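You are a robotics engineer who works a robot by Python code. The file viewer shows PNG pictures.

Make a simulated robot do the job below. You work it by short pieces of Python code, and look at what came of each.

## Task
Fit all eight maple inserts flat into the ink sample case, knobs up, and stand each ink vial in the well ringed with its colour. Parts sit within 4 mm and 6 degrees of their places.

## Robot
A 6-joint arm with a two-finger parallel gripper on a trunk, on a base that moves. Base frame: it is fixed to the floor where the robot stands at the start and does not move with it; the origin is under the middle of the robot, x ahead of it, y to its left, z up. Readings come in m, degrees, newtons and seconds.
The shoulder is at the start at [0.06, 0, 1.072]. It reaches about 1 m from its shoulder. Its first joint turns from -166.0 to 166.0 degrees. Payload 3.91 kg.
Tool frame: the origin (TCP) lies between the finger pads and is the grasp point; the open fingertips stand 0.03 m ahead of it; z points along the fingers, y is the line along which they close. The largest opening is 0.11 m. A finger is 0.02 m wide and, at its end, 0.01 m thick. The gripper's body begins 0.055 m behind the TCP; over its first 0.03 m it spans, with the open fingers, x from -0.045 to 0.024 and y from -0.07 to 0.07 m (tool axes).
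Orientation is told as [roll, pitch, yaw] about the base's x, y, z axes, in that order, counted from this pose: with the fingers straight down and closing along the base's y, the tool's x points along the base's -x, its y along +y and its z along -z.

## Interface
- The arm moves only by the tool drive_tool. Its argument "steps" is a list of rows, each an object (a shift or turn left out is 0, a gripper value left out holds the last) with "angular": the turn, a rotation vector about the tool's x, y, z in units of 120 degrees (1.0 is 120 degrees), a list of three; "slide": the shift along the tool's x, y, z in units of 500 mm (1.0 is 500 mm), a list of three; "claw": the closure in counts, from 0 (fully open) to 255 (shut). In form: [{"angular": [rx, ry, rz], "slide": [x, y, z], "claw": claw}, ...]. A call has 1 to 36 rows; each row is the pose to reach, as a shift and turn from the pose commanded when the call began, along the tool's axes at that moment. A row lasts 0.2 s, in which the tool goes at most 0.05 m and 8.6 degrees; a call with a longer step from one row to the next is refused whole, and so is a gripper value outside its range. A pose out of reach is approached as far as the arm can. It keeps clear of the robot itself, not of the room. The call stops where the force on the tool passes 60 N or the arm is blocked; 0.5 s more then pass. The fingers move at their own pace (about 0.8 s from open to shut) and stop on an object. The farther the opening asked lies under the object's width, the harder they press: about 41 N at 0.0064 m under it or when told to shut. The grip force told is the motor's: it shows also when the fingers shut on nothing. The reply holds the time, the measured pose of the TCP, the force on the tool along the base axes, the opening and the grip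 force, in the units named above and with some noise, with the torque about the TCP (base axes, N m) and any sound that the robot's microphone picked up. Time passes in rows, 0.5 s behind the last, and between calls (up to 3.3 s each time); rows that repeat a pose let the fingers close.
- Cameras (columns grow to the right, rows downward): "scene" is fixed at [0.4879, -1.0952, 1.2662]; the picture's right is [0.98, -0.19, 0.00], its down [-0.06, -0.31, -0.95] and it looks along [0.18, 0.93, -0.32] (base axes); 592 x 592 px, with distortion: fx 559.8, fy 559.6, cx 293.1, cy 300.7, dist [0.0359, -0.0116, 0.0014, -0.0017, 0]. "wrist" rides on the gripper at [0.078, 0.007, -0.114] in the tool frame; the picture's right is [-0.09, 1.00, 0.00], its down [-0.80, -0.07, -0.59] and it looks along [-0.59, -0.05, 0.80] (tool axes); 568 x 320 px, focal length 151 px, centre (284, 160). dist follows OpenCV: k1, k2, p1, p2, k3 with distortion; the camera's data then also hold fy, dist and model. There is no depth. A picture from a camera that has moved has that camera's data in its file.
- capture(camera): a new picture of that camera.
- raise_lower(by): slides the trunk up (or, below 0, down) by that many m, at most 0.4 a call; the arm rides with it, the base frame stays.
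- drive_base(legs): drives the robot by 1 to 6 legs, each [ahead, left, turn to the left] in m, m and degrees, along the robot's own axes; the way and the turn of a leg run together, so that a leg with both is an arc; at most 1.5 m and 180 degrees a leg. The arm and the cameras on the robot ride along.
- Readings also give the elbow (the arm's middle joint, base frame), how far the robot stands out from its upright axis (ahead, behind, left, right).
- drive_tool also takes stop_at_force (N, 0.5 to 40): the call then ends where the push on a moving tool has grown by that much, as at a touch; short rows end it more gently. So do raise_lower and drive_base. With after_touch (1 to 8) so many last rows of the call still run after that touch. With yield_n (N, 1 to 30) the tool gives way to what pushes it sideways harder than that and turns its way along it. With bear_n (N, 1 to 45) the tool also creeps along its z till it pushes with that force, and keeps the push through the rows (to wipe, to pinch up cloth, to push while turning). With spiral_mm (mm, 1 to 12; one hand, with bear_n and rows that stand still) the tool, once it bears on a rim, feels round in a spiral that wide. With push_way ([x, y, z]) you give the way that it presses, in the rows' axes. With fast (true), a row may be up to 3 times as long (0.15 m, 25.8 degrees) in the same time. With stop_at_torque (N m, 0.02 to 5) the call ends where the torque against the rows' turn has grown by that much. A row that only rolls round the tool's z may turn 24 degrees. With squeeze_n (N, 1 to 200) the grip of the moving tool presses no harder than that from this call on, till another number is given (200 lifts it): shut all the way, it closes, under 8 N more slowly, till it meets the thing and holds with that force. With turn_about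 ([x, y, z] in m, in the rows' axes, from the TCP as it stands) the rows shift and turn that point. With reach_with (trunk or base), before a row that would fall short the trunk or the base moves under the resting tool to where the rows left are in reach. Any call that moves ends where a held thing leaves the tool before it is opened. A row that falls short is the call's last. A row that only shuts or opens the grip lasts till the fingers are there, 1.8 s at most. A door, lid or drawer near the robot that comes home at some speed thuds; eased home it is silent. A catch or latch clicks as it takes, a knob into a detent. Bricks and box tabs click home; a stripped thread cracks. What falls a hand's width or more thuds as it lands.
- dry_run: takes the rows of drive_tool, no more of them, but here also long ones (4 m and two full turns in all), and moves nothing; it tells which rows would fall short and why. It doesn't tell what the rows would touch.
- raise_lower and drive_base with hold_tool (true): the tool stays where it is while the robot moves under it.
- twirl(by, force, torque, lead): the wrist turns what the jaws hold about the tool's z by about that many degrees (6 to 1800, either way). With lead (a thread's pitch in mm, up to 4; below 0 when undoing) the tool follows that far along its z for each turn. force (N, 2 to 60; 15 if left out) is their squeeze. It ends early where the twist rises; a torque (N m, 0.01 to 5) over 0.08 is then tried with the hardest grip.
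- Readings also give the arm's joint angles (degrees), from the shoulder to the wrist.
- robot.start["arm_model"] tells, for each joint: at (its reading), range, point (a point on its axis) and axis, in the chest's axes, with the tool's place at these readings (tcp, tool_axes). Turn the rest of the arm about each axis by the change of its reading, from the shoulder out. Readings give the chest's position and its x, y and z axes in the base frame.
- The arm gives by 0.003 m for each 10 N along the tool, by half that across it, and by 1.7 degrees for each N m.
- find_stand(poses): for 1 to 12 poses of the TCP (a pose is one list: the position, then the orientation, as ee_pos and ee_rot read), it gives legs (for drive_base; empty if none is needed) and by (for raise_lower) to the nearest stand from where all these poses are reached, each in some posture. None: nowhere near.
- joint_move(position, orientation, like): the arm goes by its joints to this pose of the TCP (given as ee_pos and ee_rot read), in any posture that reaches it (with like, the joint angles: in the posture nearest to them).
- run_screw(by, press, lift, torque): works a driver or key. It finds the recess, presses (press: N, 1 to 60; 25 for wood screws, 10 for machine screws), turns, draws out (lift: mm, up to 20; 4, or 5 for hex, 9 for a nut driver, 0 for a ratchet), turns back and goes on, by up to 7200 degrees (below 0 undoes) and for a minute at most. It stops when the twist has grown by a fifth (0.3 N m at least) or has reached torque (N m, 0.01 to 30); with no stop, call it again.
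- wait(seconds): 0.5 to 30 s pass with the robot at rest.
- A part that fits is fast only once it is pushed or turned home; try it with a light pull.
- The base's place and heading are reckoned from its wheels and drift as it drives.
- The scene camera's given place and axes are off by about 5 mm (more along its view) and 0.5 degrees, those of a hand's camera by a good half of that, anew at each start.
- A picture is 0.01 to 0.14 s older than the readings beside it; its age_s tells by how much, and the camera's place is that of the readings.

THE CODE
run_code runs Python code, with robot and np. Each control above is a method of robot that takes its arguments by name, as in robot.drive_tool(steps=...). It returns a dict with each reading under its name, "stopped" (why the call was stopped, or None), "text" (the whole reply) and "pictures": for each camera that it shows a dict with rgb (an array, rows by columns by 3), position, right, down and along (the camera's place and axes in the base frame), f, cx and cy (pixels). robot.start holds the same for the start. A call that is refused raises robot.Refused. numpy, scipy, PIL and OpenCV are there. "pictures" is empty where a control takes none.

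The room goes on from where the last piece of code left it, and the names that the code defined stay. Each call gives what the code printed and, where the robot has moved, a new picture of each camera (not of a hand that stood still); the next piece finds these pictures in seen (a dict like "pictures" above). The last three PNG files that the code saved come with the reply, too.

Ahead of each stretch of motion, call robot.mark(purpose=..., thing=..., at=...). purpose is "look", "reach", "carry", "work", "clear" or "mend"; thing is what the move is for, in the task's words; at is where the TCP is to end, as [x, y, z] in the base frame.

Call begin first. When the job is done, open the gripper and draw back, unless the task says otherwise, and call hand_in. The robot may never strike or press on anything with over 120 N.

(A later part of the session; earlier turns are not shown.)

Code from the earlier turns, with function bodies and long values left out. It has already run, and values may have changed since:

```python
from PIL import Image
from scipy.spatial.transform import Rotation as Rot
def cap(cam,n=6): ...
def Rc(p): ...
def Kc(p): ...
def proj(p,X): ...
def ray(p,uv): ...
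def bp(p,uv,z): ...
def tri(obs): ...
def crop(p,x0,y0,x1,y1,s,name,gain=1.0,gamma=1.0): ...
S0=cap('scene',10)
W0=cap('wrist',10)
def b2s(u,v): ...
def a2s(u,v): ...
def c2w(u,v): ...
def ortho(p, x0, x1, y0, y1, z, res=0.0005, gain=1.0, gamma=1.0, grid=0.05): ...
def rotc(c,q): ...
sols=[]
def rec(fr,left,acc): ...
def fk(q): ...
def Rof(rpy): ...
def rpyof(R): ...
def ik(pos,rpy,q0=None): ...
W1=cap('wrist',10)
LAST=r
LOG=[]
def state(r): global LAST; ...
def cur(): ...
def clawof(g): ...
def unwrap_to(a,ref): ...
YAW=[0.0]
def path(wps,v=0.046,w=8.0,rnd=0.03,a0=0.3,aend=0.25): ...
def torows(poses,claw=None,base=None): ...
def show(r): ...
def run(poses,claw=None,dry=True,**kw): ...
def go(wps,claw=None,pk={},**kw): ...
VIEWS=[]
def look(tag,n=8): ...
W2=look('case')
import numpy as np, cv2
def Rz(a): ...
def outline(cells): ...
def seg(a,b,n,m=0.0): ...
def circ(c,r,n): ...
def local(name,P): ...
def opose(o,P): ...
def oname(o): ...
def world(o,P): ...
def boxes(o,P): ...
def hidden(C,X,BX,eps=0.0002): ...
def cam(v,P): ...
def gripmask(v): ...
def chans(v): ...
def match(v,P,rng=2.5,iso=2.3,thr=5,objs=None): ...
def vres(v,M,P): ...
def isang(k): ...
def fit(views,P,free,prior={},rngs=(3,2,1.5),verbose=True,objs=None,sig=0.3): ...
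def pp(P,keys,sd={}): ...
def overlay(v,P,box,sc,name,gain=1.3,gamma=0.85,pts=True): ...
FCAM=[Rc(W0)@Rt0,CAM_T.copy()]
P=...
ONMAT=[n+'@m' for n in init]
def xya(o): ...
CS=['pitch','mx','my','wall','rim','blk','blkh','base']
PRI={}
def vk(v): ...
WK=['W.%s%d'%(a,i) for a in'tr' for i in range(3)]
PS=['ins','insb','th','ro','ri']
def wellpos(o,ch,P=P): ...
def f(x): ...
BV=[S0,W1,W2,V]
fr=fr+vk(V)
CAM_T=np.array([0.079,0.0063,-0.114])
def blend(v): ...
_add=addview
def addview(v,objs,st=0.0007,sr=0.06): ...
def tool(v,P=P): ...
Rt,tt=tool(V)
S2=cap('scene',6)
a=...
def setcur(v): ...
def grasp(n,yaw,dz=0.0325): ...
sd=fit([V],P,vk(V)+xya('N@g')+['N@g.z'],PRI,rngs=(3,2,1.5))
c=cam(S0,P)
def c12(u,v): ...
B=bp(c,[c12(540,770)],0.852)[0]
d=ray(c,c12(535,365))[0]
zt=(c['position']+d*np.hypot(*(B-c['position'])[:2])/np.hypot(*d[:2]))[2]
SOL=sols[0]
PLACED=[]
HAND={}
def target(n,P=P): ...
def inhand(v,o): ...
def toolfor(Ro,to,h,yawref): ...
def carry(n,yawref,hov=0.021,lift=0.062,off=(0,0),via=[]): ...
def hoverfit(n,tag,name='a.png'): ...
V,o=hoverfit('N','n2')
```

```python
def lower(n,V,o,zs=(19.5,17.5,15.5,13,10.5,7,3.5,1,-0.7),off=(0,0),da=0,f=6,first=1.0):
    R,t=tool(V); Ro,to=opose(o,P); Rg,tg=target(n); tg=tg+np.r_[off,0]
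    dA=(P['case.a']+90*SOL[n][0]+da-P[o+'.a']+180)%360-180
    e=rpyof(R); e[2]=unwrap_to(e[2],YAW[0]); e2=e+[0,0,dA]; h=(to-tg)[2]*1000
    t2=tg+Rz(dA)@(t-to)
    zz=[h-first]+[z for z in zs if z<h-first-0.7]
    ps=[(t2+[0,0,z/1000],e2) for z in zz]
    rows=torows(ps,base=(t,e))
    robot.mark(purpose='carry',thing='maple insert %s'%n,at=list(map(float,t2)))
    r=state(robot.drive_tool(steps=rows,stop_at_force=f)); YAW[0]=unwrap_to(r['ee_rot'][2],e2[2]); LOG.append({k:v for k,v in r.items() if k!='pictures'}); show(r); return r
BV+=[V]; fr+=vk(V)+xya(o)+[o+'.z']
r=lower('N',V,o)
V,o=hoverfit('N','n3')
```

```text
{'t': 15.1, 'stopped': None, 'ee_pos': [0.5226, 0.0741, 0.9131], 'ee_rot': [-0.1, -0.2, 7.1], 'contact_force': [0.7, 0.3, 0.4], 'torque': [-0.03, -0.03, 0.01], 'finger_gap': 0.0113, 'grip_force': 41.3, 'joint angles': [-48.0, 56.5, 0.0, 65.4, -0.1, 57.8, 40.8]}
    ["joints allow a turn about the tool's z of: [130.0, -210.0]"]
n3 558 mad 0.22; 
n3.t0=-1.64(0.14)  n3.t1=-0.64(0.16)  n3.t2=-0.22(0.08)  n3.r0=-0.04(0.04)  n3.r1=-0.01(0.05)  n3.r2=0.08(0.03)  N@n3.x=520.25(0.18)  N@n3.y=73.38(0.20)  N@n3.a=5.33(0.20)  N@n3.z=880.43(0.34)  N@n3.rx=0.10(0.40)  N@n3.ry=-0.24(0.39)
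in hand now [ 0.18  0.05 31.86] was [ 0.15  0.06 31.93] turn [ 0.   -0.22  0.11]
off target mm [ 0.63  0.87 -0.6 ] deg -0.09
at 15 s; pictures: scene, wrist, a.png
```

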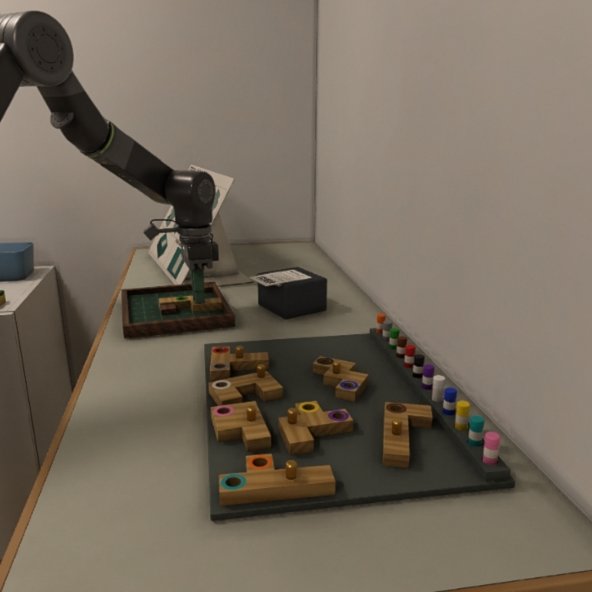

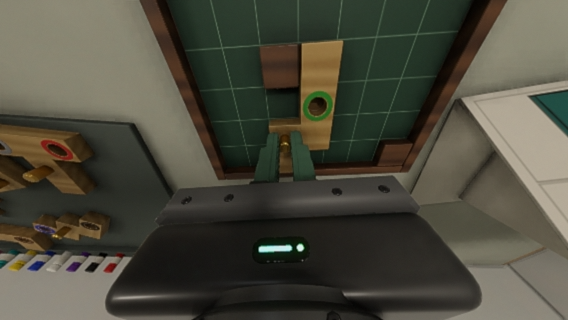

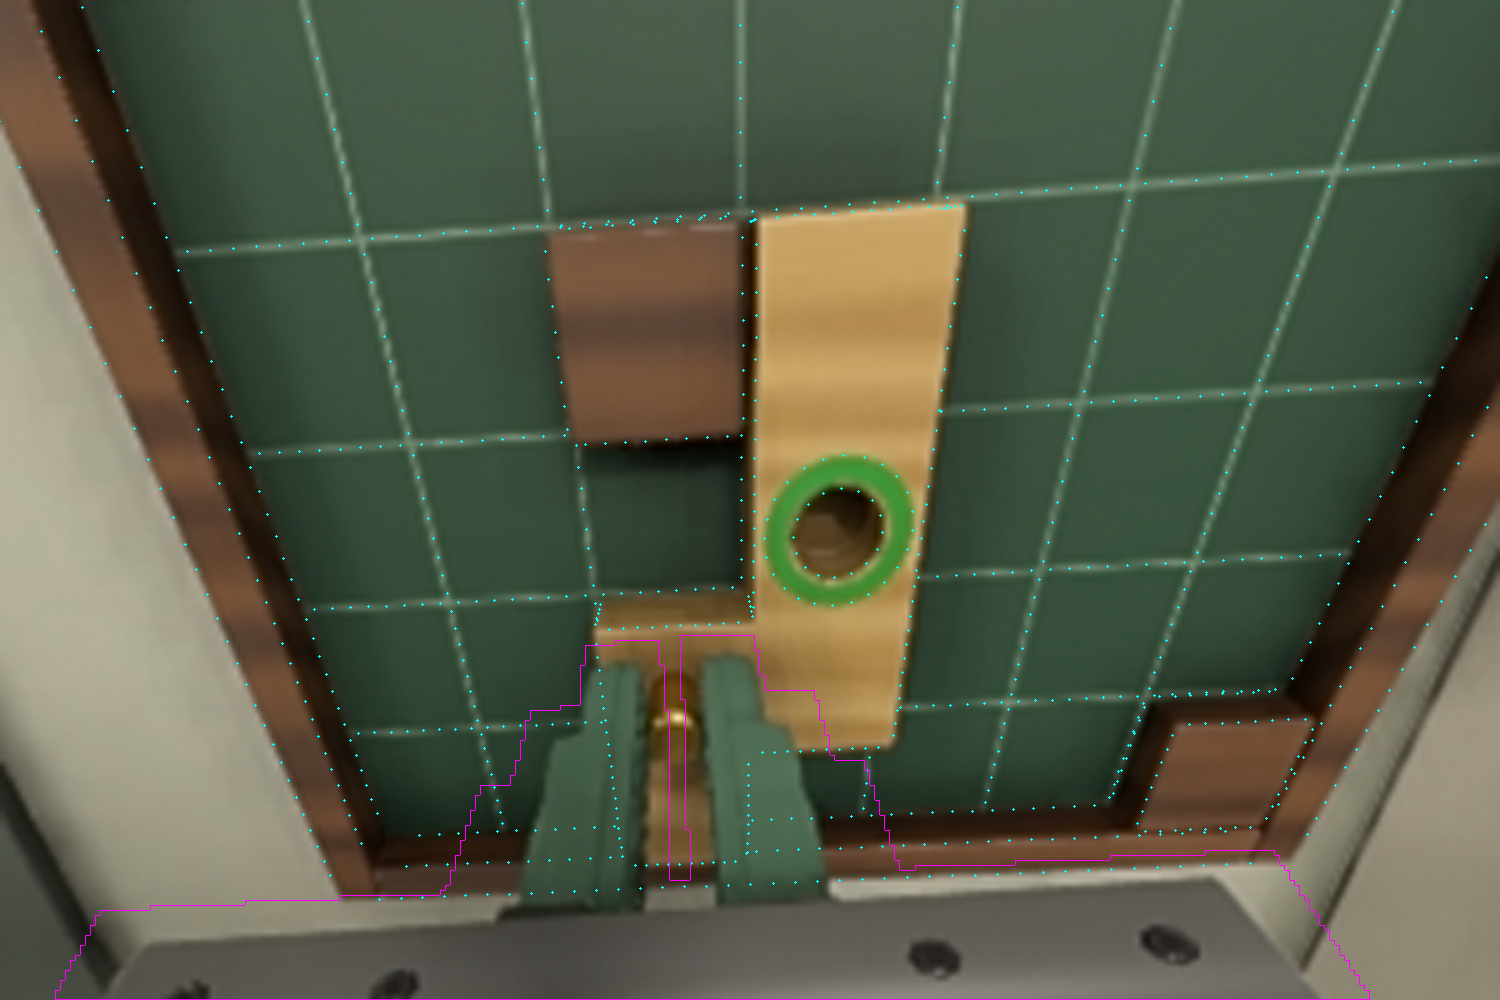

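```python
Vn1=[v for v in VIEWS if v['tag']=='n1'][0]
BV+=[V,Vn1]; fr+=vk(V)+xya(o)+[o+'.z']+vk(Vn1)+xya('N@g')+['N@g.z']
for oo in('N@n2','N@n3'): P[oo+'.rx']=P[oo+'.ry']=0.
import time; t0=time.time()
sd=fit(BV,P,fr,PRI,rngs=(2,1.5,1.5)); pp(P,['zmat','case.z']+xya('case')+CS+PS+WK,sd); print(time.time()-t0)
for v in BV[1:]: pp(P,vk(v),sd)
for oo in('N@n2','N@n3'): print(((opose(oo,P)[1]-target('N')[1])*1000).round(2),P[oo+'.a']-P['case.a'])
for v in BV[1:]:
    R,t=tool(v); print(v['tag'],'ee-fit',((v['ee'][0]-t)*1000).round(1),'cam-fit',((v['pos0']-R@CAM_T-t)*1000).round(1))
crop(V,240,30,380,190,8,'a.png',1.3,0.8)
```

```text
s0 1170 mad 0.21; w1 488 mad 0.15; w2 1157 mad 0.18; n0 605 mad 0.22; n2 569 mad 0.15; n3 549 mad 0.22; n1 441 mad 0.17; 
zmat=876.90(0.75)  case.z=864.03(0.79)  case.x=469.18(0.69)  case.y=100.43(0.68)  case.a=5.30(0.11)  pitch=32.05(0.07)  mx=0.44(0.13)  my=0.65(0.13)  wall=11.29(0.07)  rim=12.78(0.18)  blk=15.30(0.10)  blkh=12.54(0.21)  base=12.68(0.77)  ins=0.44(0.04)  insb=0.53(0.19)  th=17.00(0.34)  ro=13.78(0.05)  ri=8.29(0.10)  W.t0=-0.01(0.56)  W.t1=-0.54(0.56)  W.t2=2.94(0.57)  W.r0=-0.06(0.05)  W.r1=0.03(0.07)  W.r2=-0.12(0.09)
3.7807366847991943
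w1.t0=-0.45(0.72)  w1.t1=0.53(0.71)  w1.t2=-0.01(0.74)  w1.r0=0.02(0.05)  w1.r1=0.01(0.06)  w1.r2=-0.03(0.05)
w2.t0=0.66(0.39)  w2.t1=0.65(0.39)  w2.t2=-0.12(0.34)  w2.r0=0.02(0.04)  w2.r1=-0.04(0.05)  w2.r2=0.01(0.04)
n0.t0=-0.25(0.46)  n0.t1=-0.05(0.46)  n0.t2=-0.35(0.41)  n0.r0=-0.01(0.05)  n0.r1=0.02(0.05)  n0.r2=-0.02(0.04)
n2.t0=0.26(0.39)  n2.t1=-0.37(0.39)  n2.t2=-0.02(0.35)  n2.r0=-0.00(0.05)  n2.r1=-0.02(0.05)  n2.r2=-0.03(0.04)
n3.t0=-1.21(0.39)  n3.t1=-0.22(0.39)  n3.t2=-0.28(0.36)  n3.r0=-0.02(0.05)  n3.r1=-0.01(0.05)  n3.r2=0.05(0.04)
n1.t0=0.65(0.46)  n1.t1=-0.31(0.46)  n1.t2=0.81(0.42)  n1.r0=-0.01(0.05)  n1.r1=0.03(0.05)  n1.r2=0.03(0.05)
[-2.22 -2.02 20.02] 0.20170223752648475
[ 0.55  0.8  -0.36] -0.03721096933179879
w1 ee-fit [ 0.8 -0.8 -0.1] cam-fit [ 0.2 -0.5  0.2]
w2 ee-fit [-0.1 -0.7  1.3] cam-fit [-1.1 -0.6 -1. ]
n0 ee-fit [ 0.1  0.1 -0.2] cam-fit [ 0.5 -0.1  1. ]
n2 ee-fit [-0.2  0.8  0.3] cam-fit [-0.2 -0.1 -0.1]
n3 ee-fit [1.8 0.3 0.9] cam-fit [ 0.8  0.  -0.2]
n1 ee-fit [-0.7  0.2 -1. ] cam-fit [-0.4  0.1 -0.5]
at 15 s; pictures: a.png
```

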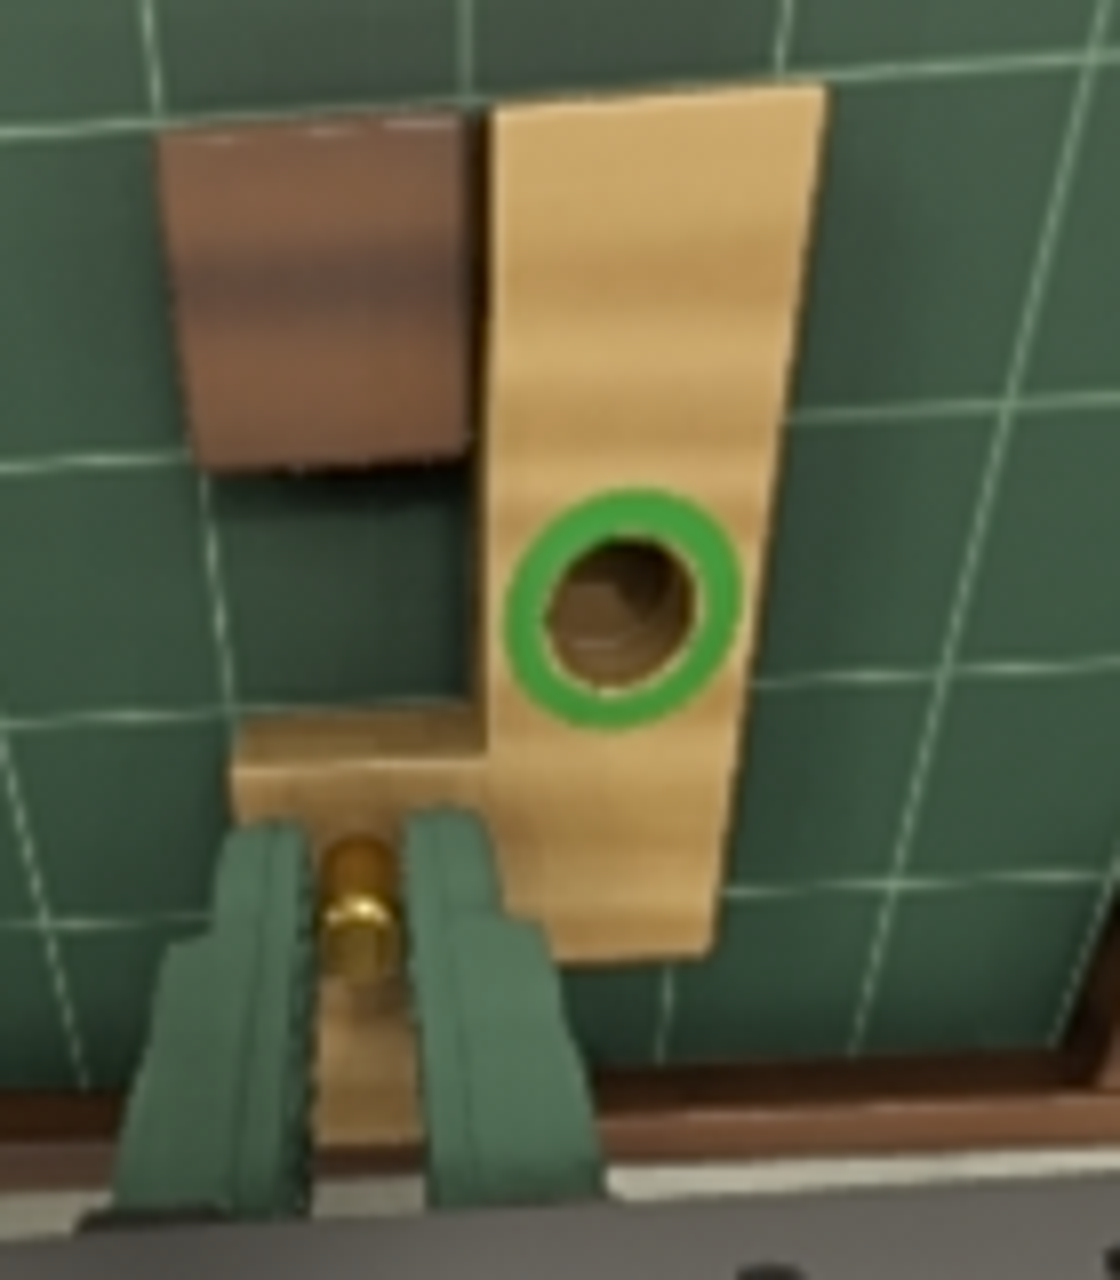

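```python
def nudge(n,V,o,dz=0.0,off=(0,0),gain=1.0):
    R,t=tool(V); Ro,to=opose(o,P); Rg,tg=target(n); tg=tg+np.r_[off,0]
    dA=(P['case.a']+90*SOL[n][0]-P[o+'.a']+180)%360-180
    e=rpyof(R); d=(tg-to)*gain; d[2]=dz
    rows=torows([(t+d,e+[0,0,dA])],base=(t,e))
    robot.mark(purpose='carry',thing='maple insert %s'%n,at=list(map(float,t+d)))
    r=state(robot.drive_tool(steps=rows)); LOG.append({k:v for k,v in r.items() if k!='pictures'}); show(r); return r
r=nudge('N',V,o)
V,o=hoverfit('N','n4')
```

```text
{'t': 15.5, 'stopped': None, 'ee_pos': [0.5223, 0.0742, 0.9131], 'ee_rot': [-0.1, -0.2, 7.1], 'contact_force': [0.9, 0.0, 0.0], 'torque': [0.0, -0.02, 0.0], 'finger_gap': 0.0113, 'grip_force': 40.8, 'joint angles': [-48.0, 56.5, 0.0, 65.4, -0.1, 57.8, 40.9]}
    ["joints allow a turn about the tool's z of: [130.0, -210.0]"]
n4 548 mad 0.21; 
n4.t0=-1.23(0.14)  n4.t1=-0.08(0.16)  n4.t2=-0.27(0.08)  n4.r0=-0.04(0.04)  n4.r1=-0.01(0.05)  n4.r2=0.04(0.03)  N@n4.x=520.26(0.18)  N@n4.y=73.98(0.20)  N@n4.a=5.24(0.19)  N@n4.z=880.40(0.34)  N@n4.rx=0.14(0.39)  N@n4.ry=-0.17(0.39)
in hand now [ 0.25  0.07 31.83] was [ 0.15  0.06 31.93] turn [-0.08 -0.17  0.15]
off target mm [ 0.26  1.02 -0.63] deg -0.05
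at 16 s; pictures: scene, wrist, a.png
```

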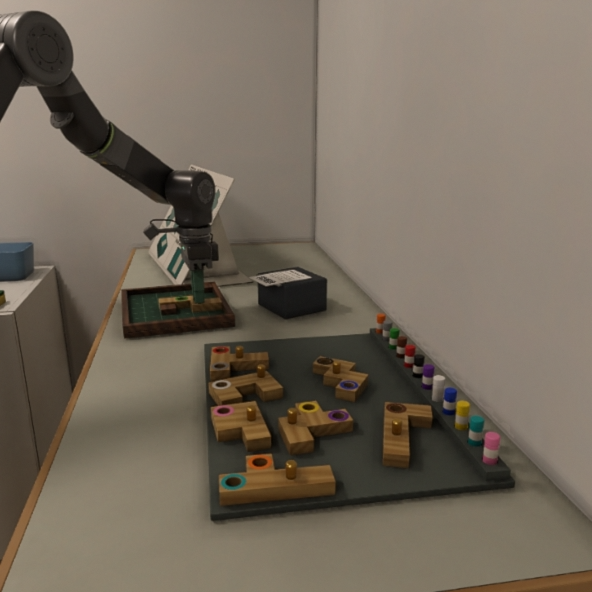

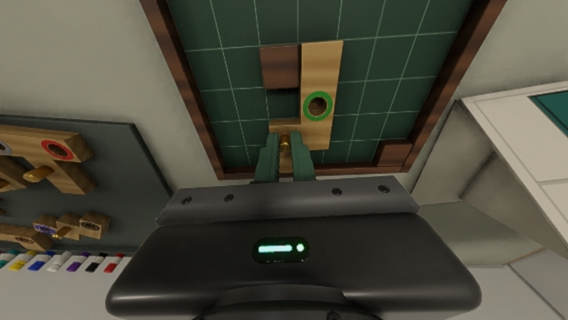

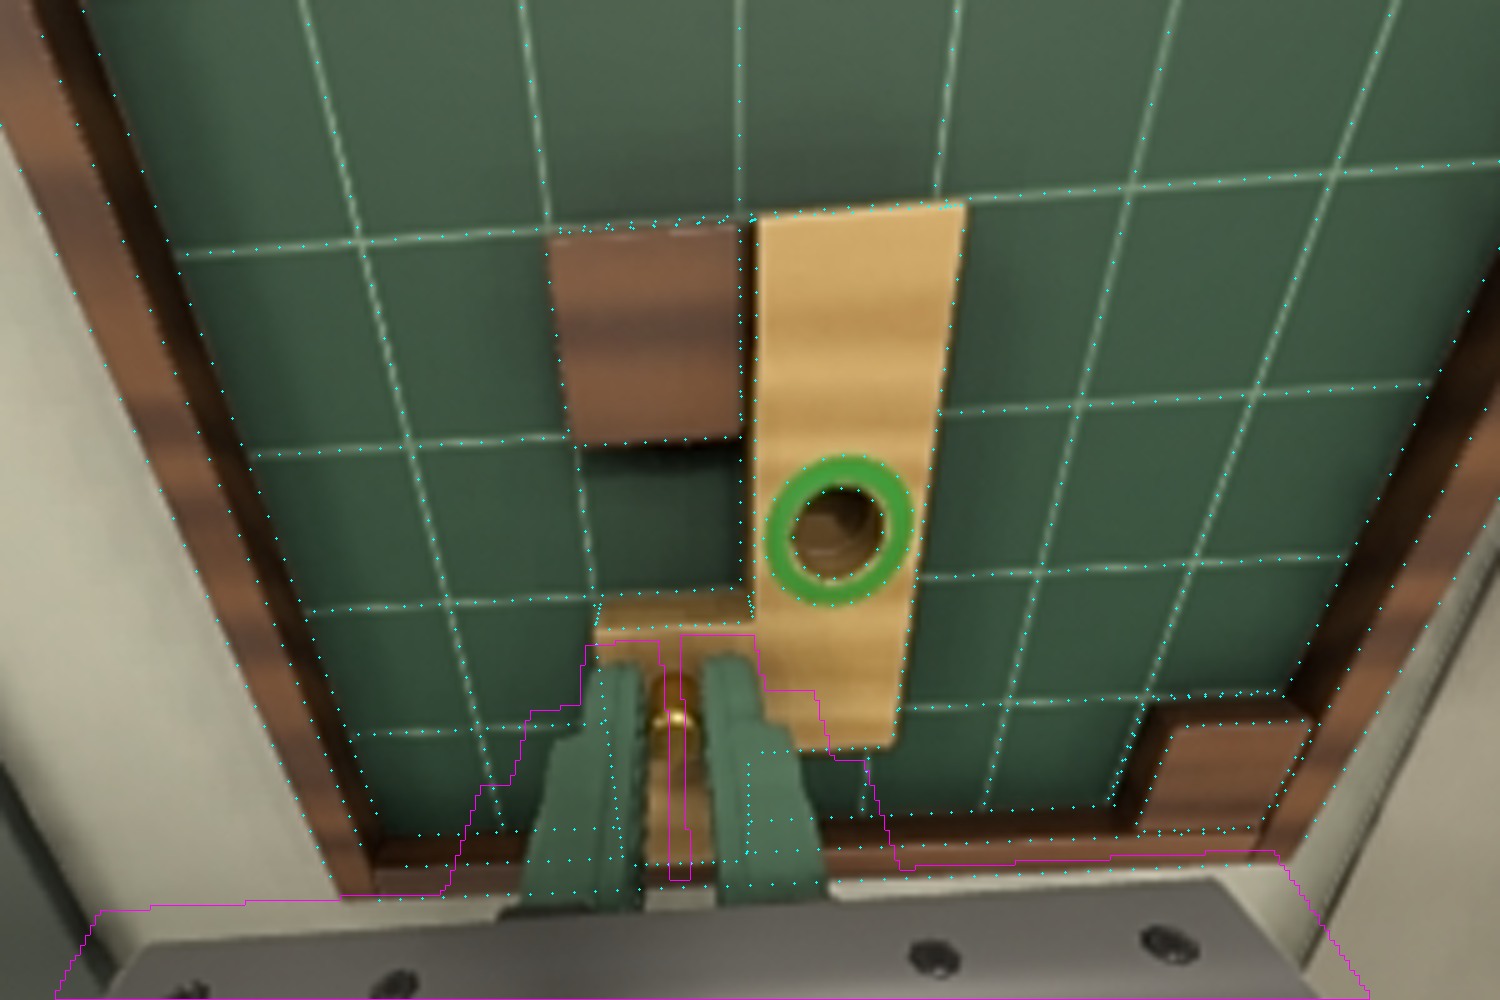

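```python
_dt=robot.drive_tool; CALLS=[]
def drive(rows,**kw):
    r=state(robot.drive_tool(steps=rows,**kw)); d={k:v for k,v in r.items() if k!='pictures'}; d['rows']=rows; d['kw']=kw; LOG.append(d); show(r); return r
def run(poses,claw=None,dry=True,base=None,**kw):
    rows=torows(poses,claw,base)
    assert len(rows)<=36,len(rows)
    if dry:
        t=robot.dry_run(steps=rows)['text']
        assert 'every row is in reach' in t,t
    r=drive(rows,**kw); YAW[0]=unwrap_to(r['ee_rot'][2],poses[-1][1][2]); return r
for l in LOG: print(l['t'],l['chest position'],l['chest axes'],l['trunk travel left (down, up)'],l['robot x, y, heading'],l['elbow'])
R,t=tool(V); e=rpyof(R); d=target('N')[1]-opose(o,P)[1]; d[2]=0.0003
robot.mark(purpose='carry',thing='maple insert N',at=list(map(float,t+d)))
r=run([(t+d,e)],base=(t,e),dry=False)
print(r['pictures']['wrist']['position'],r['pictures']['wrist']['age_s'])
V,o=hoverfit('N','n5'); print(V['pos0'],V['age_s'])
```

```text
5.1 [0.0017, -0.3365, 1.072] [[1.0, -0.0026, -0.0008], [0.0026, 1.0, -0.0014], [0.0009, 0.0014, 1.0]] [-0.487, 0.053] [-0.0003, -0.3389, -0.1] [0.2404, -0.1431, 1.4124]
7.8 [0.0033, -0.3361, 1.0703] [[1.0, -0.0026, -0.002], [0.0026, 1.0, -0.0008], [0.002, 0.0008, 1.0]] [-0.487, 0.053] [-0.0003, -0.3389, -0.1] [0.413, -0.2277, 1.2947]
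9.7 [0.0034, -0.3361, 1.0703] [[1.0, -0.0025, -0.0021], [0.0025, 1.0, -0.0008], [0.0021, 0.0008, 1.0]] [-0.487, 0.053] [-0.0003, -0.3389, -0.1] [0.4234, -0.2185, 1.2762]
12.8 [0.0026, -0.3351, 1.0719] [[1.0, -0.0025, -0.0012], [0.0025, 1.0, -0.0017], [0.0012, 0.0017, 1.0]] [-0.487, 0.053] [-0.0003, -0.3389, -0.1] [0.2782, -0.0998, 1.3631]
15.1 [0.0025, -0.3351, 1.0719] [[1.0, -0.0025, -0.0012], [0.0025, 1.0, -0.0017], [0.0012, 0.0017, 1.0]] [-0.487, 0.053] [-0.0003, -0.3389, -0.1] [0.2856, -0.0943, 1.3531]
15.5 [0.0025, -0.3352, 1.0719] [[1.0, -0.0026, -0.0011], [0.0026, 1.0, -0.0017], [0.0011, 0.0017, 1.0]] [-0.487, 0.053] [-0.0003, -0.3389, -0.1] [0.2856, -0.0943, 1.3531]
{'t': 16.0, 'stopped': None, 'ee_pos': [0.5197, 0.0723, 0.9133], 'ee_rot': [0.0, -0.2, 7.1], 'contact_force': [-0.2, 0.5, 1.2], 'torque': [0.01, 0.0, -0.04], 'finger_gap': 0.0113, 'grip_force': 41.0, 'joint angles': [-48.0, 56.3, 0.0, 65.8, -0.1, 57.6, 40.8]}
    ["joints allow a turn about the tool's z of: [130.0, -210.0]"]
Traceback (most recent call last):
  File "code21", line 16, in <module>
    print(r['pictures']['wrist']['position'],r['pictures']['wrist']['age_s'])
          ~~~~~~~~~~~~~^^^^^^^^^
KeyError: 'wrist'
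at 16 s; pictures: scene, wrist
```

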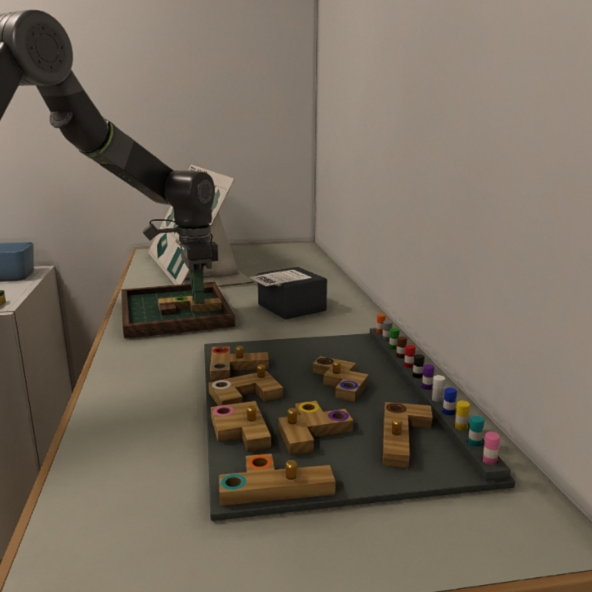

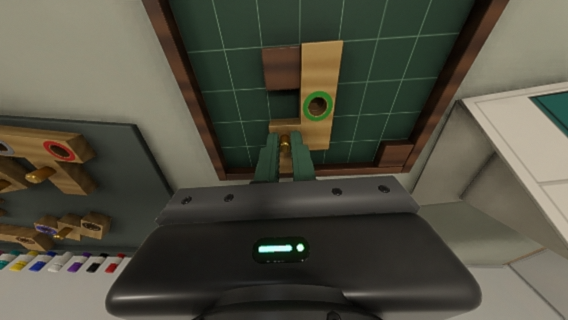

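```python
V,o=hoverfit('N','n5'); print(V['pos0'],V['age_s'],seen['wrist']['position'])
for v in VIEWS[-4:]: print(v['tag'],v['pos0'],v['ee'][0],tool(v)[1].round(4),rpyof(tool(v)[0]).round(2))
print(r['text'])
```

```text
n5 547 mad 0.21; 
n5.t0=-0.51(0.14)  n5.t1=-0.22(0.16)  n5.t2=-0.67(0.08)  n5.r0=-0.12(0.04)  n5.r1=-0.00(0.05)  n5.r2=-0.00(0.03)  N@n5.x=519.32(0.14)  N@n5.y=72.11(0.19)  N@n5.a=5.39(0.21)  N@n5.z=880.59(0.30)  N@n5.rx=0.32(0.41)  N@n5.ry=0.01(0.40)
in hand now [ 0.38  0.06 31.59] was [ 0.15  0.06 31.93] turn [-0.13  0.07  0.  ]
off target mm [-0.68 -0.85 -0.44] deg 0.09
[0.4411 0.0684 1.0262] 0.042 [0.4411 0.0684 1.0262]
n2 [0.4383 0.0674 1.0463] [0.5177 0.0717 0.9329] [0.5179 0.0709 0.9326] [-0.07 -0.12  7.08]
n3 [0.4422 0.0703 1.0259] [0.5226 0.0741 0.9131] [0.5208 0.0738 0.9122] [ 0.   -0.12  7.04]
n4 [0.4419 0.0705 1.0259] [0.5223 0.0742 0.9131] [0.5205 0.074  0.9122] [-0.04 -0.1   7.04]
n5 [0.4411 0.0684 1.0262] [0.5197 0.0723 0.9133] [0.5196 0.072  0.9122] [ 0.11 -0.18  7.03]
t: 16.0
ee_pos: [0.5197, 0.0723, 0.9133]
ee_rot: [0.0, -0.2, 7.1]
contact_force: [-0.2, 0.5, 1.2]
torque: [0.01, 0.0, -0.04]
finger_gap: 0.0113
grip_force: 41.0
joint angles: [-48.0, 56.3, 0.0, 65.8, -0.1, 57.6, 40.8]
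elbow: [0.2799, -0.0904, 1.3518]
joints allow a turn about the tool's z of: [130.0, -210.0]
trunk travel left (down, up): [-0.487, 0.053]
robot x, y, heading: [-0.0003, -0.3389, -0.1]
stands out: [0.568, 0.28, 0.511, 0.28]
chest position: [0.0024, -0.3352, 1.0719]
chest axes: [[1.0, -0.0025, -0.0011], [0.0025, 1.0, -0.0016], [0.0011, 0.0016, 1.0]]
at 16 s; pictures: a.png
```

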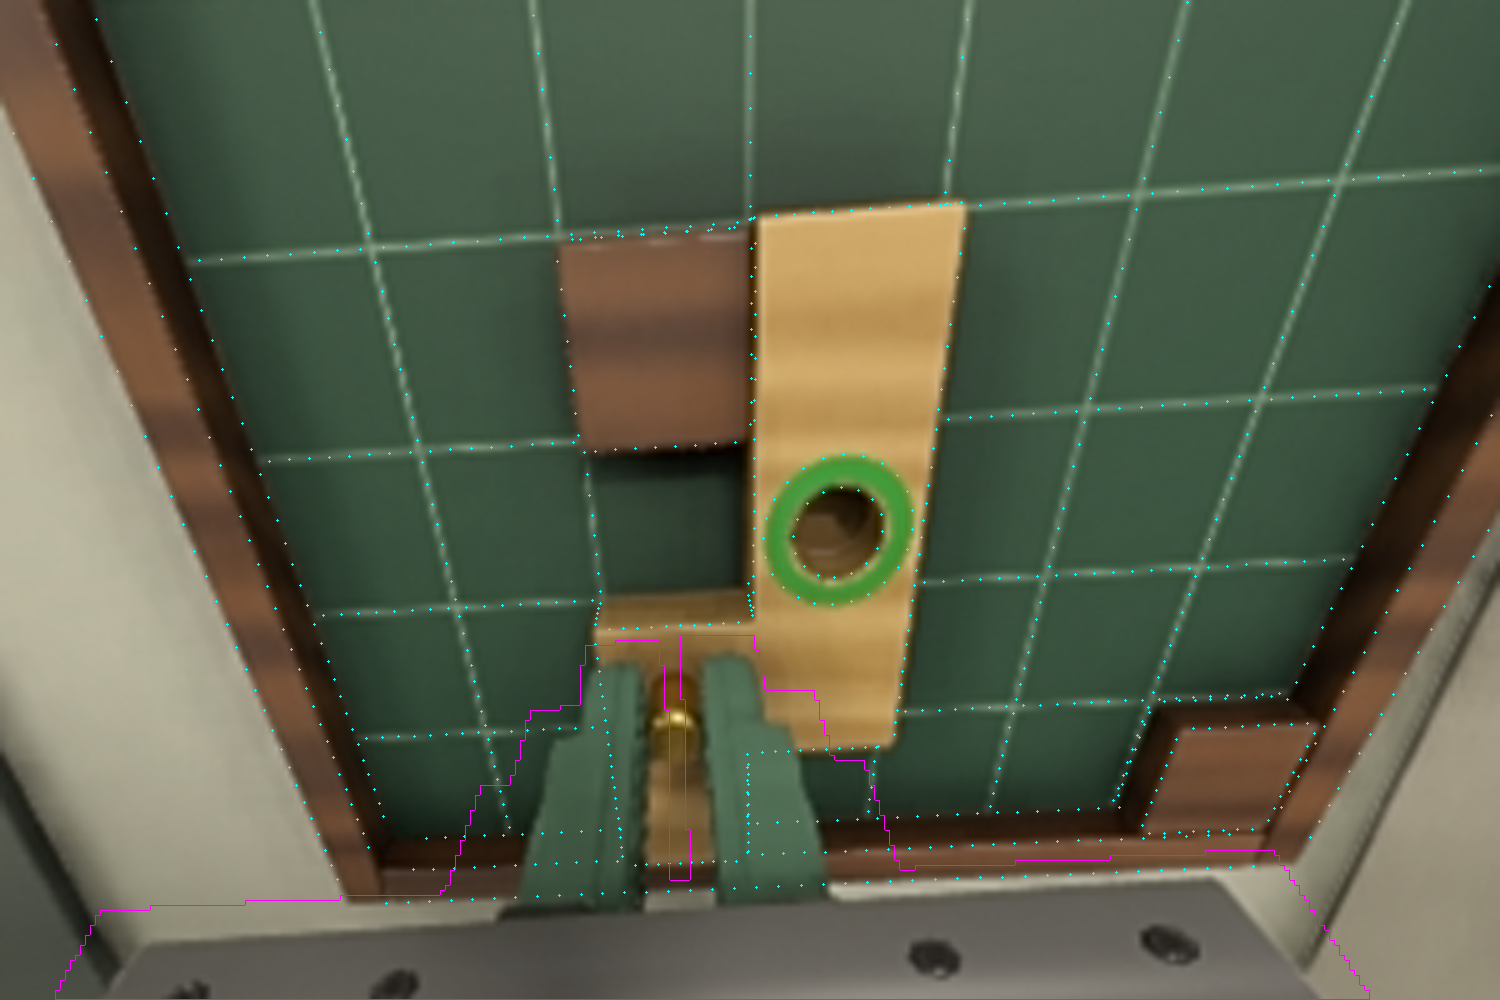

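```python
r=state(robot.wait(seconds=0.5)); show(r)
V,o=hoverfit('N','n6'); print(V['pos0'],tool(V)[1],rpyof(tool(V)[0]))
```

```text
{'t': 16.5, 'stopped': None, 'ee_pos': [0.5197, 0.0723, 0.9133], 'ee_rot': [-0.1, -0.2, 7.0], 'contact_force': [-0.4, 0.9, -0.2], 'torque': [0.02, 0.01, -0.03], 'finger_gap': 0.0113, 'grip_force': 40.0, 'joint angles': [-48.0, 56.3, 0.0, 65.8, -0.1, 57.6, 40.8]}
    ['mean force: [-0.08, -0.01, 0.1]']
n6 545 mad 0.20; 
n6.t0=-0.48(0.14)  n6.t1=-0.33(0.16)  n6.t2=-0.65(0.08)  n6.r0=-0.11(0.04)  n6.r1=-0.00(0.05)  n6.r2=-0.02(0.03)  N@n6.x=519.33(0.14)  N@n6.y=72.11(0.18)  N@n6.a=5.38(0.21)  N@n6.z=880.58(0.30)  N@n6.rx=0.30(0.41)  N@n6.ry=0.02(0.40)
in hand now [ 0.38  0.07 31.59] was [ 0.15  0.06 31.93] turn [-0.14  0.05 -0.  ]
off target mm [-0.67 -0.86 -0.44] deg 0.08
[0.4412 0.0685 1.0262] [0.51963832 0.0720348  0.91217066] [ 0.07580037 -0.15773473  7.01086601]
at 17 s; pictures: scene, wrist, a.png
```

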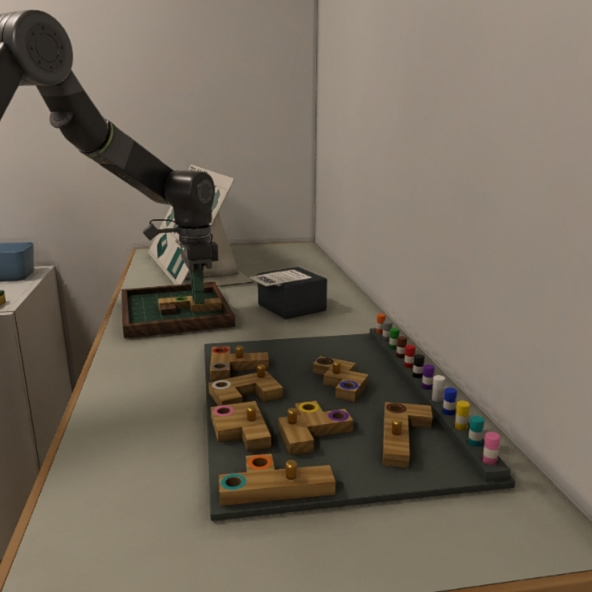

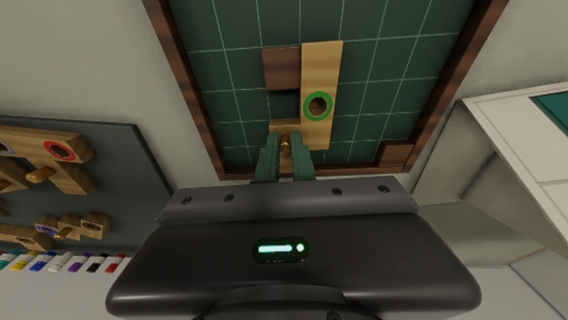

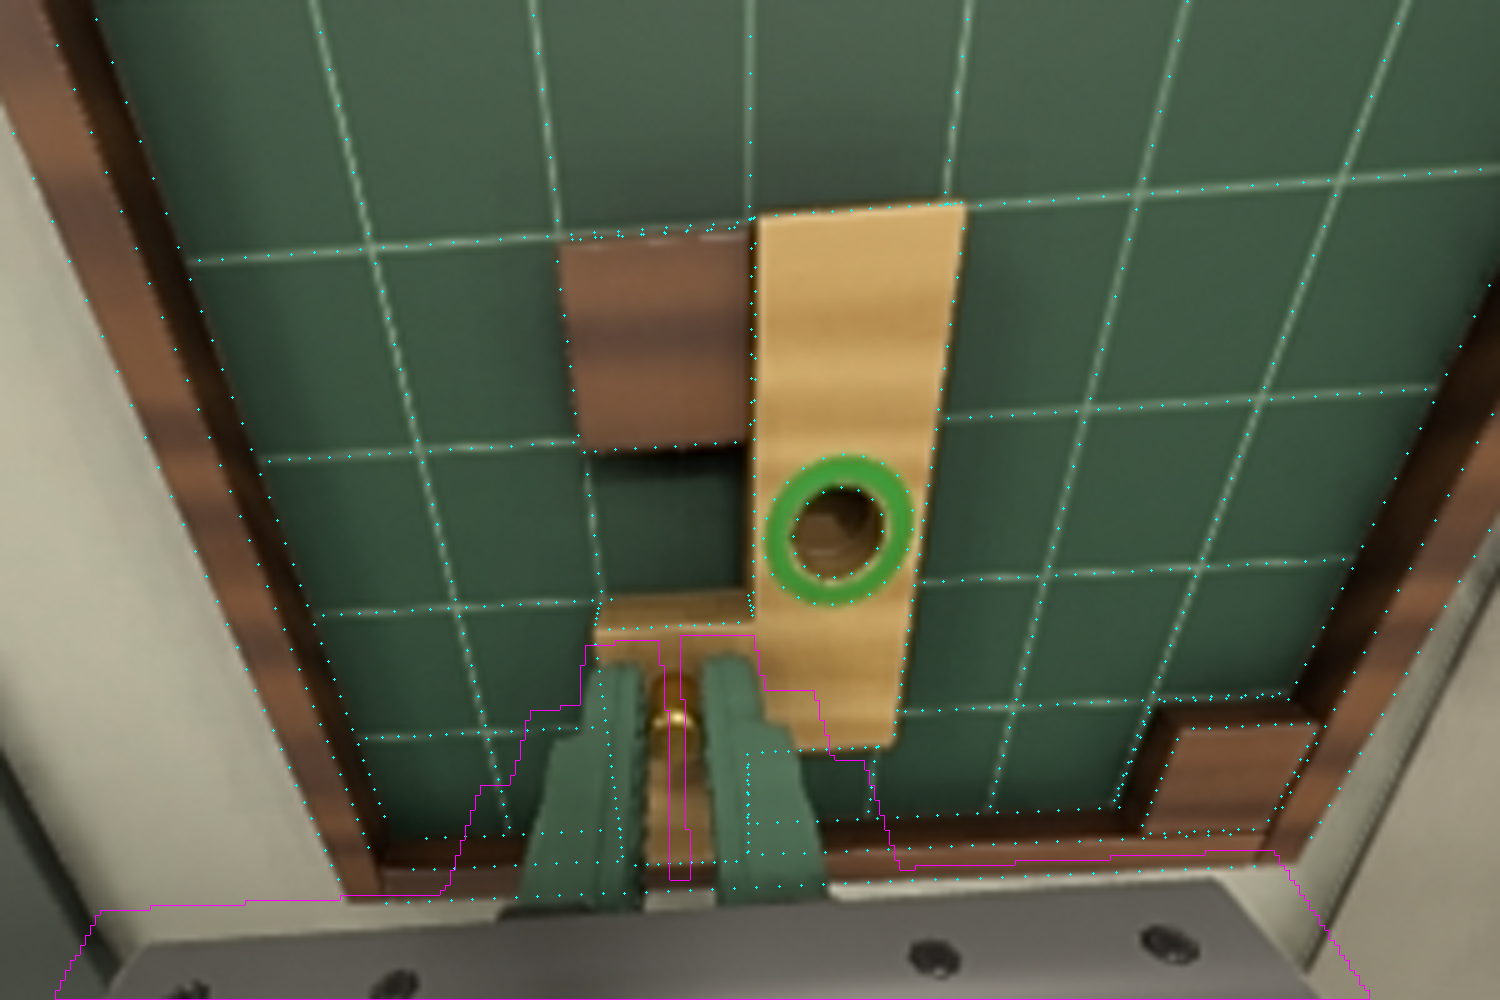

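```python
R,t=tool(V); e=rpyof(R); d=target('N')[1]-opose(o,P)[1]; d[2]=0.0
robot.mark(purpose='clear',thing='maple insert N',at=list(map(float,t+d)))
r=run([(t+d,e)]*3,[None,None,clawof(0.034)],base=(t,e),dry=False)
def placedfit(n,tag,name='a.png'):
    V=look(tag); o=n+'@c'
    if o not in PLACED:
        PLACED.append(o); Ro,to=target(n); P[o+'.x'],P[o+'.y']=map(float,to[:2]); P[o+'.a']=P['case.a']+90*SOL[n][0]
    addview(V,['case']+PLACED)
    fit([V],P,vk(V),{k:(0,0.0015 if '.t' in k else 0.1) for k in vk(V)},rngs=(4,3,2),objs=['case'],verbose=False)
    sd=fit([V],P,vk(V)+xya(o),PRI,rngs=(3,2,1.5)); report(); overlay(V,P,(150,0,450,200),5,name); return V
def report(P=P):
    Rk=Rz(P['case.a'])
    for o in PLACED:
        n=oname(o); print(n,(Rk.T@(opose(o,P)[1]-target(n,P)[1])*1000).round(2)[:2],'%.2f'%((P[o+'.a']-P['case.a']-90*SOL[n][0]+180)%360-180),end=' | ')
    print()
P['th']=0.0168
V=placedfit('N','n7'); print(d,tool(V)[1]-t,rpyof(tool(V)[0]))
```

```text
{'t': 17.4, 'stopped': None, 'ee_pos': [0.5211, 0.0737, 0.9125], 'ee_rot': [-0.1, -0.2, 7.1], 'contact_force': [0.0, 0.4, 0.6], 'torque': [0.01, 0.02, -0.05], 'finger_gap': 0.0339, 'grip_force': 0.1, 'joint angles': [-48.0, 56.5, 0.0, 65.4, -0.1, 57.9, 40.8]}
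    ['mean force: [0.19, -0.35, -0.13]', "joints allow a turn about the tool's z of: [130.0, -210.0]"]
n7 520 mad 0.18; 
N [0.17 0.4 ] -0.03 | 
[0.0006683  0.00085591 0.        ] [8.86816532e-04 1.05872216e-03 4.89558548e-06] [-0.08478803 -0.07100212  7.026333  ]
at 17 s; pictures: scene, wrist, a.png
```

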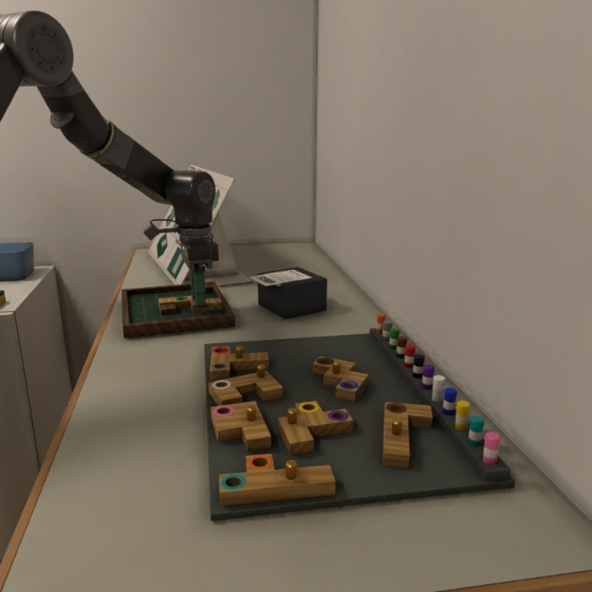

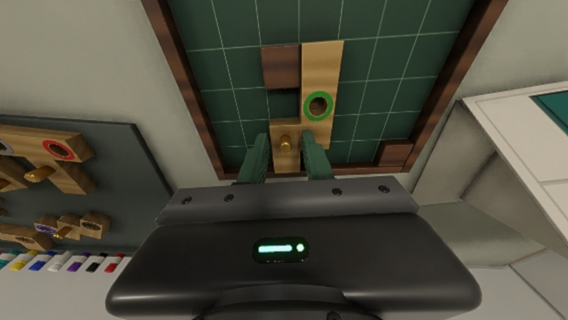

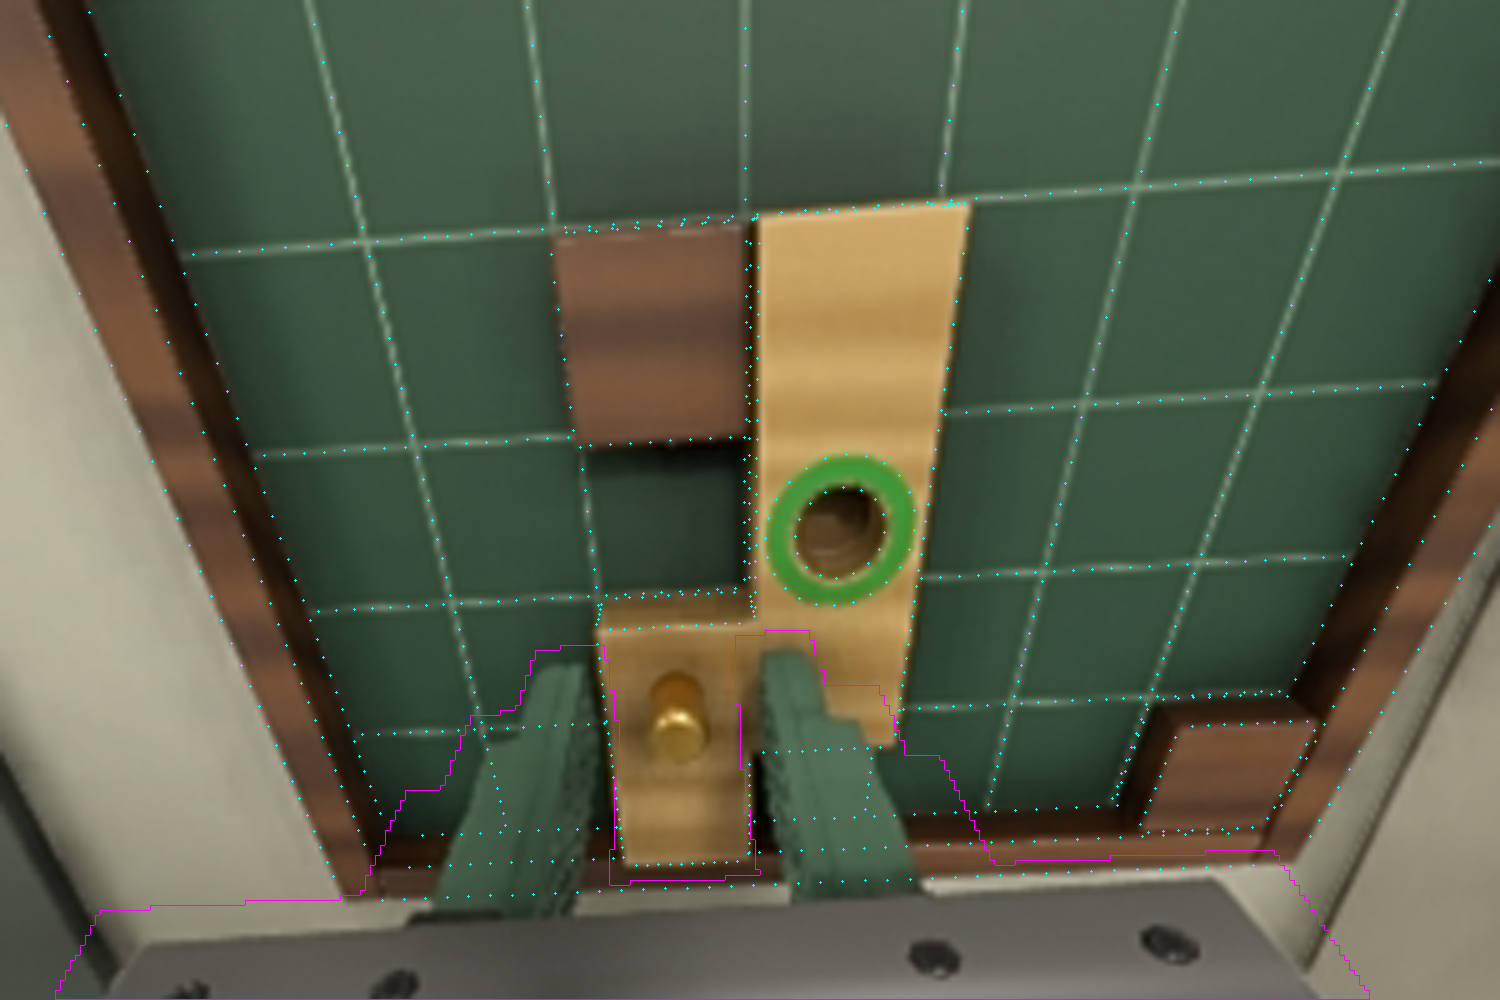

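```python
Rt,tt=tool(V); CMD=[tt.copy(),rpyof(Rt)]; ERR=[]
def cur_meas(): return np.array(LAST['ee_pos'],float),np.array(LAST['ee_rot'],float)
def cur(): return CMD[0].copy(),CMD[1].copy()
def run(poses,claw=None,dry=True,**kw):
    rows=torows(poses,claw)
    assert len(rows)<=36,len(rows)
    if dry:
        t=robot.dry_run(steps=rows)['text']
        assert 'every row is in reach' in t,t
    r=drive(rows,**kw); YAW[0]=unwrap_to(r['ee_rot'][2],poses[-1][1][2])
    if r['stopped']:
        CMD[0],CMD[1]=cur_meas(); CMD[1][2]=YAW[0]; print('!! stopped, CMD reset')
    else: CMD[0],CMD[1]=np.array(poses[-1][0],float),np.array(poses[-1][1],float)
    return r
def look(tag,n=8):
    p=cap('wrist',n); p['tag']=tag; p['ee']=cur_meas(); p['gap']=LAST['finger_gap']; p['cmd']=cur(); p['q']=LAST['joint angles']; VIEWS.append(p); return p
def err(v):
    R,t=tool(v); e=rpyof(R); e[2]=unwrap_to(e[2],v['cmd'][1][2]); d=t-v['cmd'][0]; de=e-v['cmd'][1]
    print(v['tag'],'true-cmd',(d*1000).round(2),de.round(2)); return d,de
ONMAT.remove('N@m')
def approach(n,yaw,tag):
    k=opose(n+'@m',P)[1]; p,e=cur(); h=np.array([k[0],k[1],k[2]+0.066]); zc=0.965
    robot.mark(purpose='reach',thing='maple insert %s'%n,at=list(map(float,k+[0,0,0.0325])))
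    d=(h-p)[:2]; d/=np.linalg.norm(d)
    r=go([([p[0],p[1],zc],[0,0,e[2]]),([h[0]-0.03*d[0],h[1]-0.03*d[1],zc],[0,0,yaw]),(h,[0,0,yaw])],claw=clawof(0.034),pk=dict(rnd=0.025,a0=0.3,aend=0.25))
    V=look(tag); addview(V,ONMAT+['case']+PLACED)
    fit([V],P,vk(V),{k:(0,0.0015 if '.t' in k else 0.1) for k in vk(V)},rngs=(4,3,2),verbose=False)
    sd=fit([V],P,vk(V)+xya(n+'@m'),PRI,rngs=(2,1.5)); pp(P,sd,sd); err(V); overlay(V,P,(80,0,480,200),4,'a.png'); return V
BV.append(V); fr+=vk(V)+xya('N@c')
robot.mark(purpose='clear',thing='maple insert N',at=[0.52,0.073,0.965])
V=approach('T',-80,'t0')
BV.append(V); fr+=vk(V)
sd=fit(BV,P,fr,PRI,rngs=(2,1.5)); pp(P,['zmat','case.z']+xya('case')+CS+PS+WK+vk(V)+xya('T@m'),sd); err(V); report()
```

```text
{'t': 21.0, 'stopped': None, 'ee_pos': [0.5761, -0.2217, 0.9424], 'ee_rot': [-0.1, 0.0, -80.1], 'contact_force': [-0.2, -0.1, -0.2], 'torque': [0.04, -0.02, 0.0], 'finger_gap': 0.0339, 'grip_force': 0.2, 'joint angles': [-19.8, 45.4, 0.0, 82.8, 0.0, 51.8, 99.8]}
    ["joints allow a turn about the tool's z of: [70.0, -270.0]"]
t0 193 mad 0.21; 
t0.t0=-0.10(0.43)  t0.t1=-0.52(0.36)  t0.t2=0.10(0.36)  t0.r0=-0.02(0.06)  t0.r1=0.01(0.06)  t0.r2=-0.00(0.06)  T@m.x=575.31(0.42)  T@m.y=-221.31(0.28)  T@m.a=-5.36(0.19)
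t0 true-cmd [ 1.3  -0.82 -0.85] [-0.05  0.11  0.01]
s0 1168 mad 0.21; w1 489 mad 0.15; w2 1155 mad 0.18; n0 605 mad 0.22; n2 570 mad 0.15; n3 548 mad 0.23; n1 444 mad 0.18; n7 519 mad 0.19; t0 193 mad 0.20; 
zmat=876.90(0.71)  case.z=863.92(0.74)  case.x=469.26(0.54)  case.y=100.54(0.54)  case.a=5.29(0.10)  pitch=32.05(0.06)  mx=0.40(0.13)  my=0.63(0.11)  wall=11.28(0.06)  rim=12.83(0.16)  blk=15.31(0.08)  blkh=12.60(0.17)  base=12.58(0.77)  ins=0.43(0.04)  insb=0.48(0.17)  th=16.92(0.28)  ro=13.79(0.05)  ri=8.28(0.09)  W.t0=0.17(0.43)  W.t1=-0.47(0.49)  W.t2=3.00(0.53)  W.r0=-0.08(0.04)  W.r1=0.01(0.06)  W.r2=-0.12(0.08)  t0.t0=0.06(0.54)  t0.t1=-0.20(0.54)  t0.t2=0.02(0.42)  t0.r0=-0.01(0.06)  t0.r1=0.00(0.06)  t0.r2=-0.01(0.06)  T@m.x=575.61(0.53)  T@m.y=-221.08(0.53)  T@m.a=-5.42(0.20)
t0 true-cmd [ 1.46 -0.48 -0.94] [-0.05  0.12  0.  ]
N [0.14 0.4 ] 0.01 |
at 21 s; pictures: scene, wrist, a.png
```

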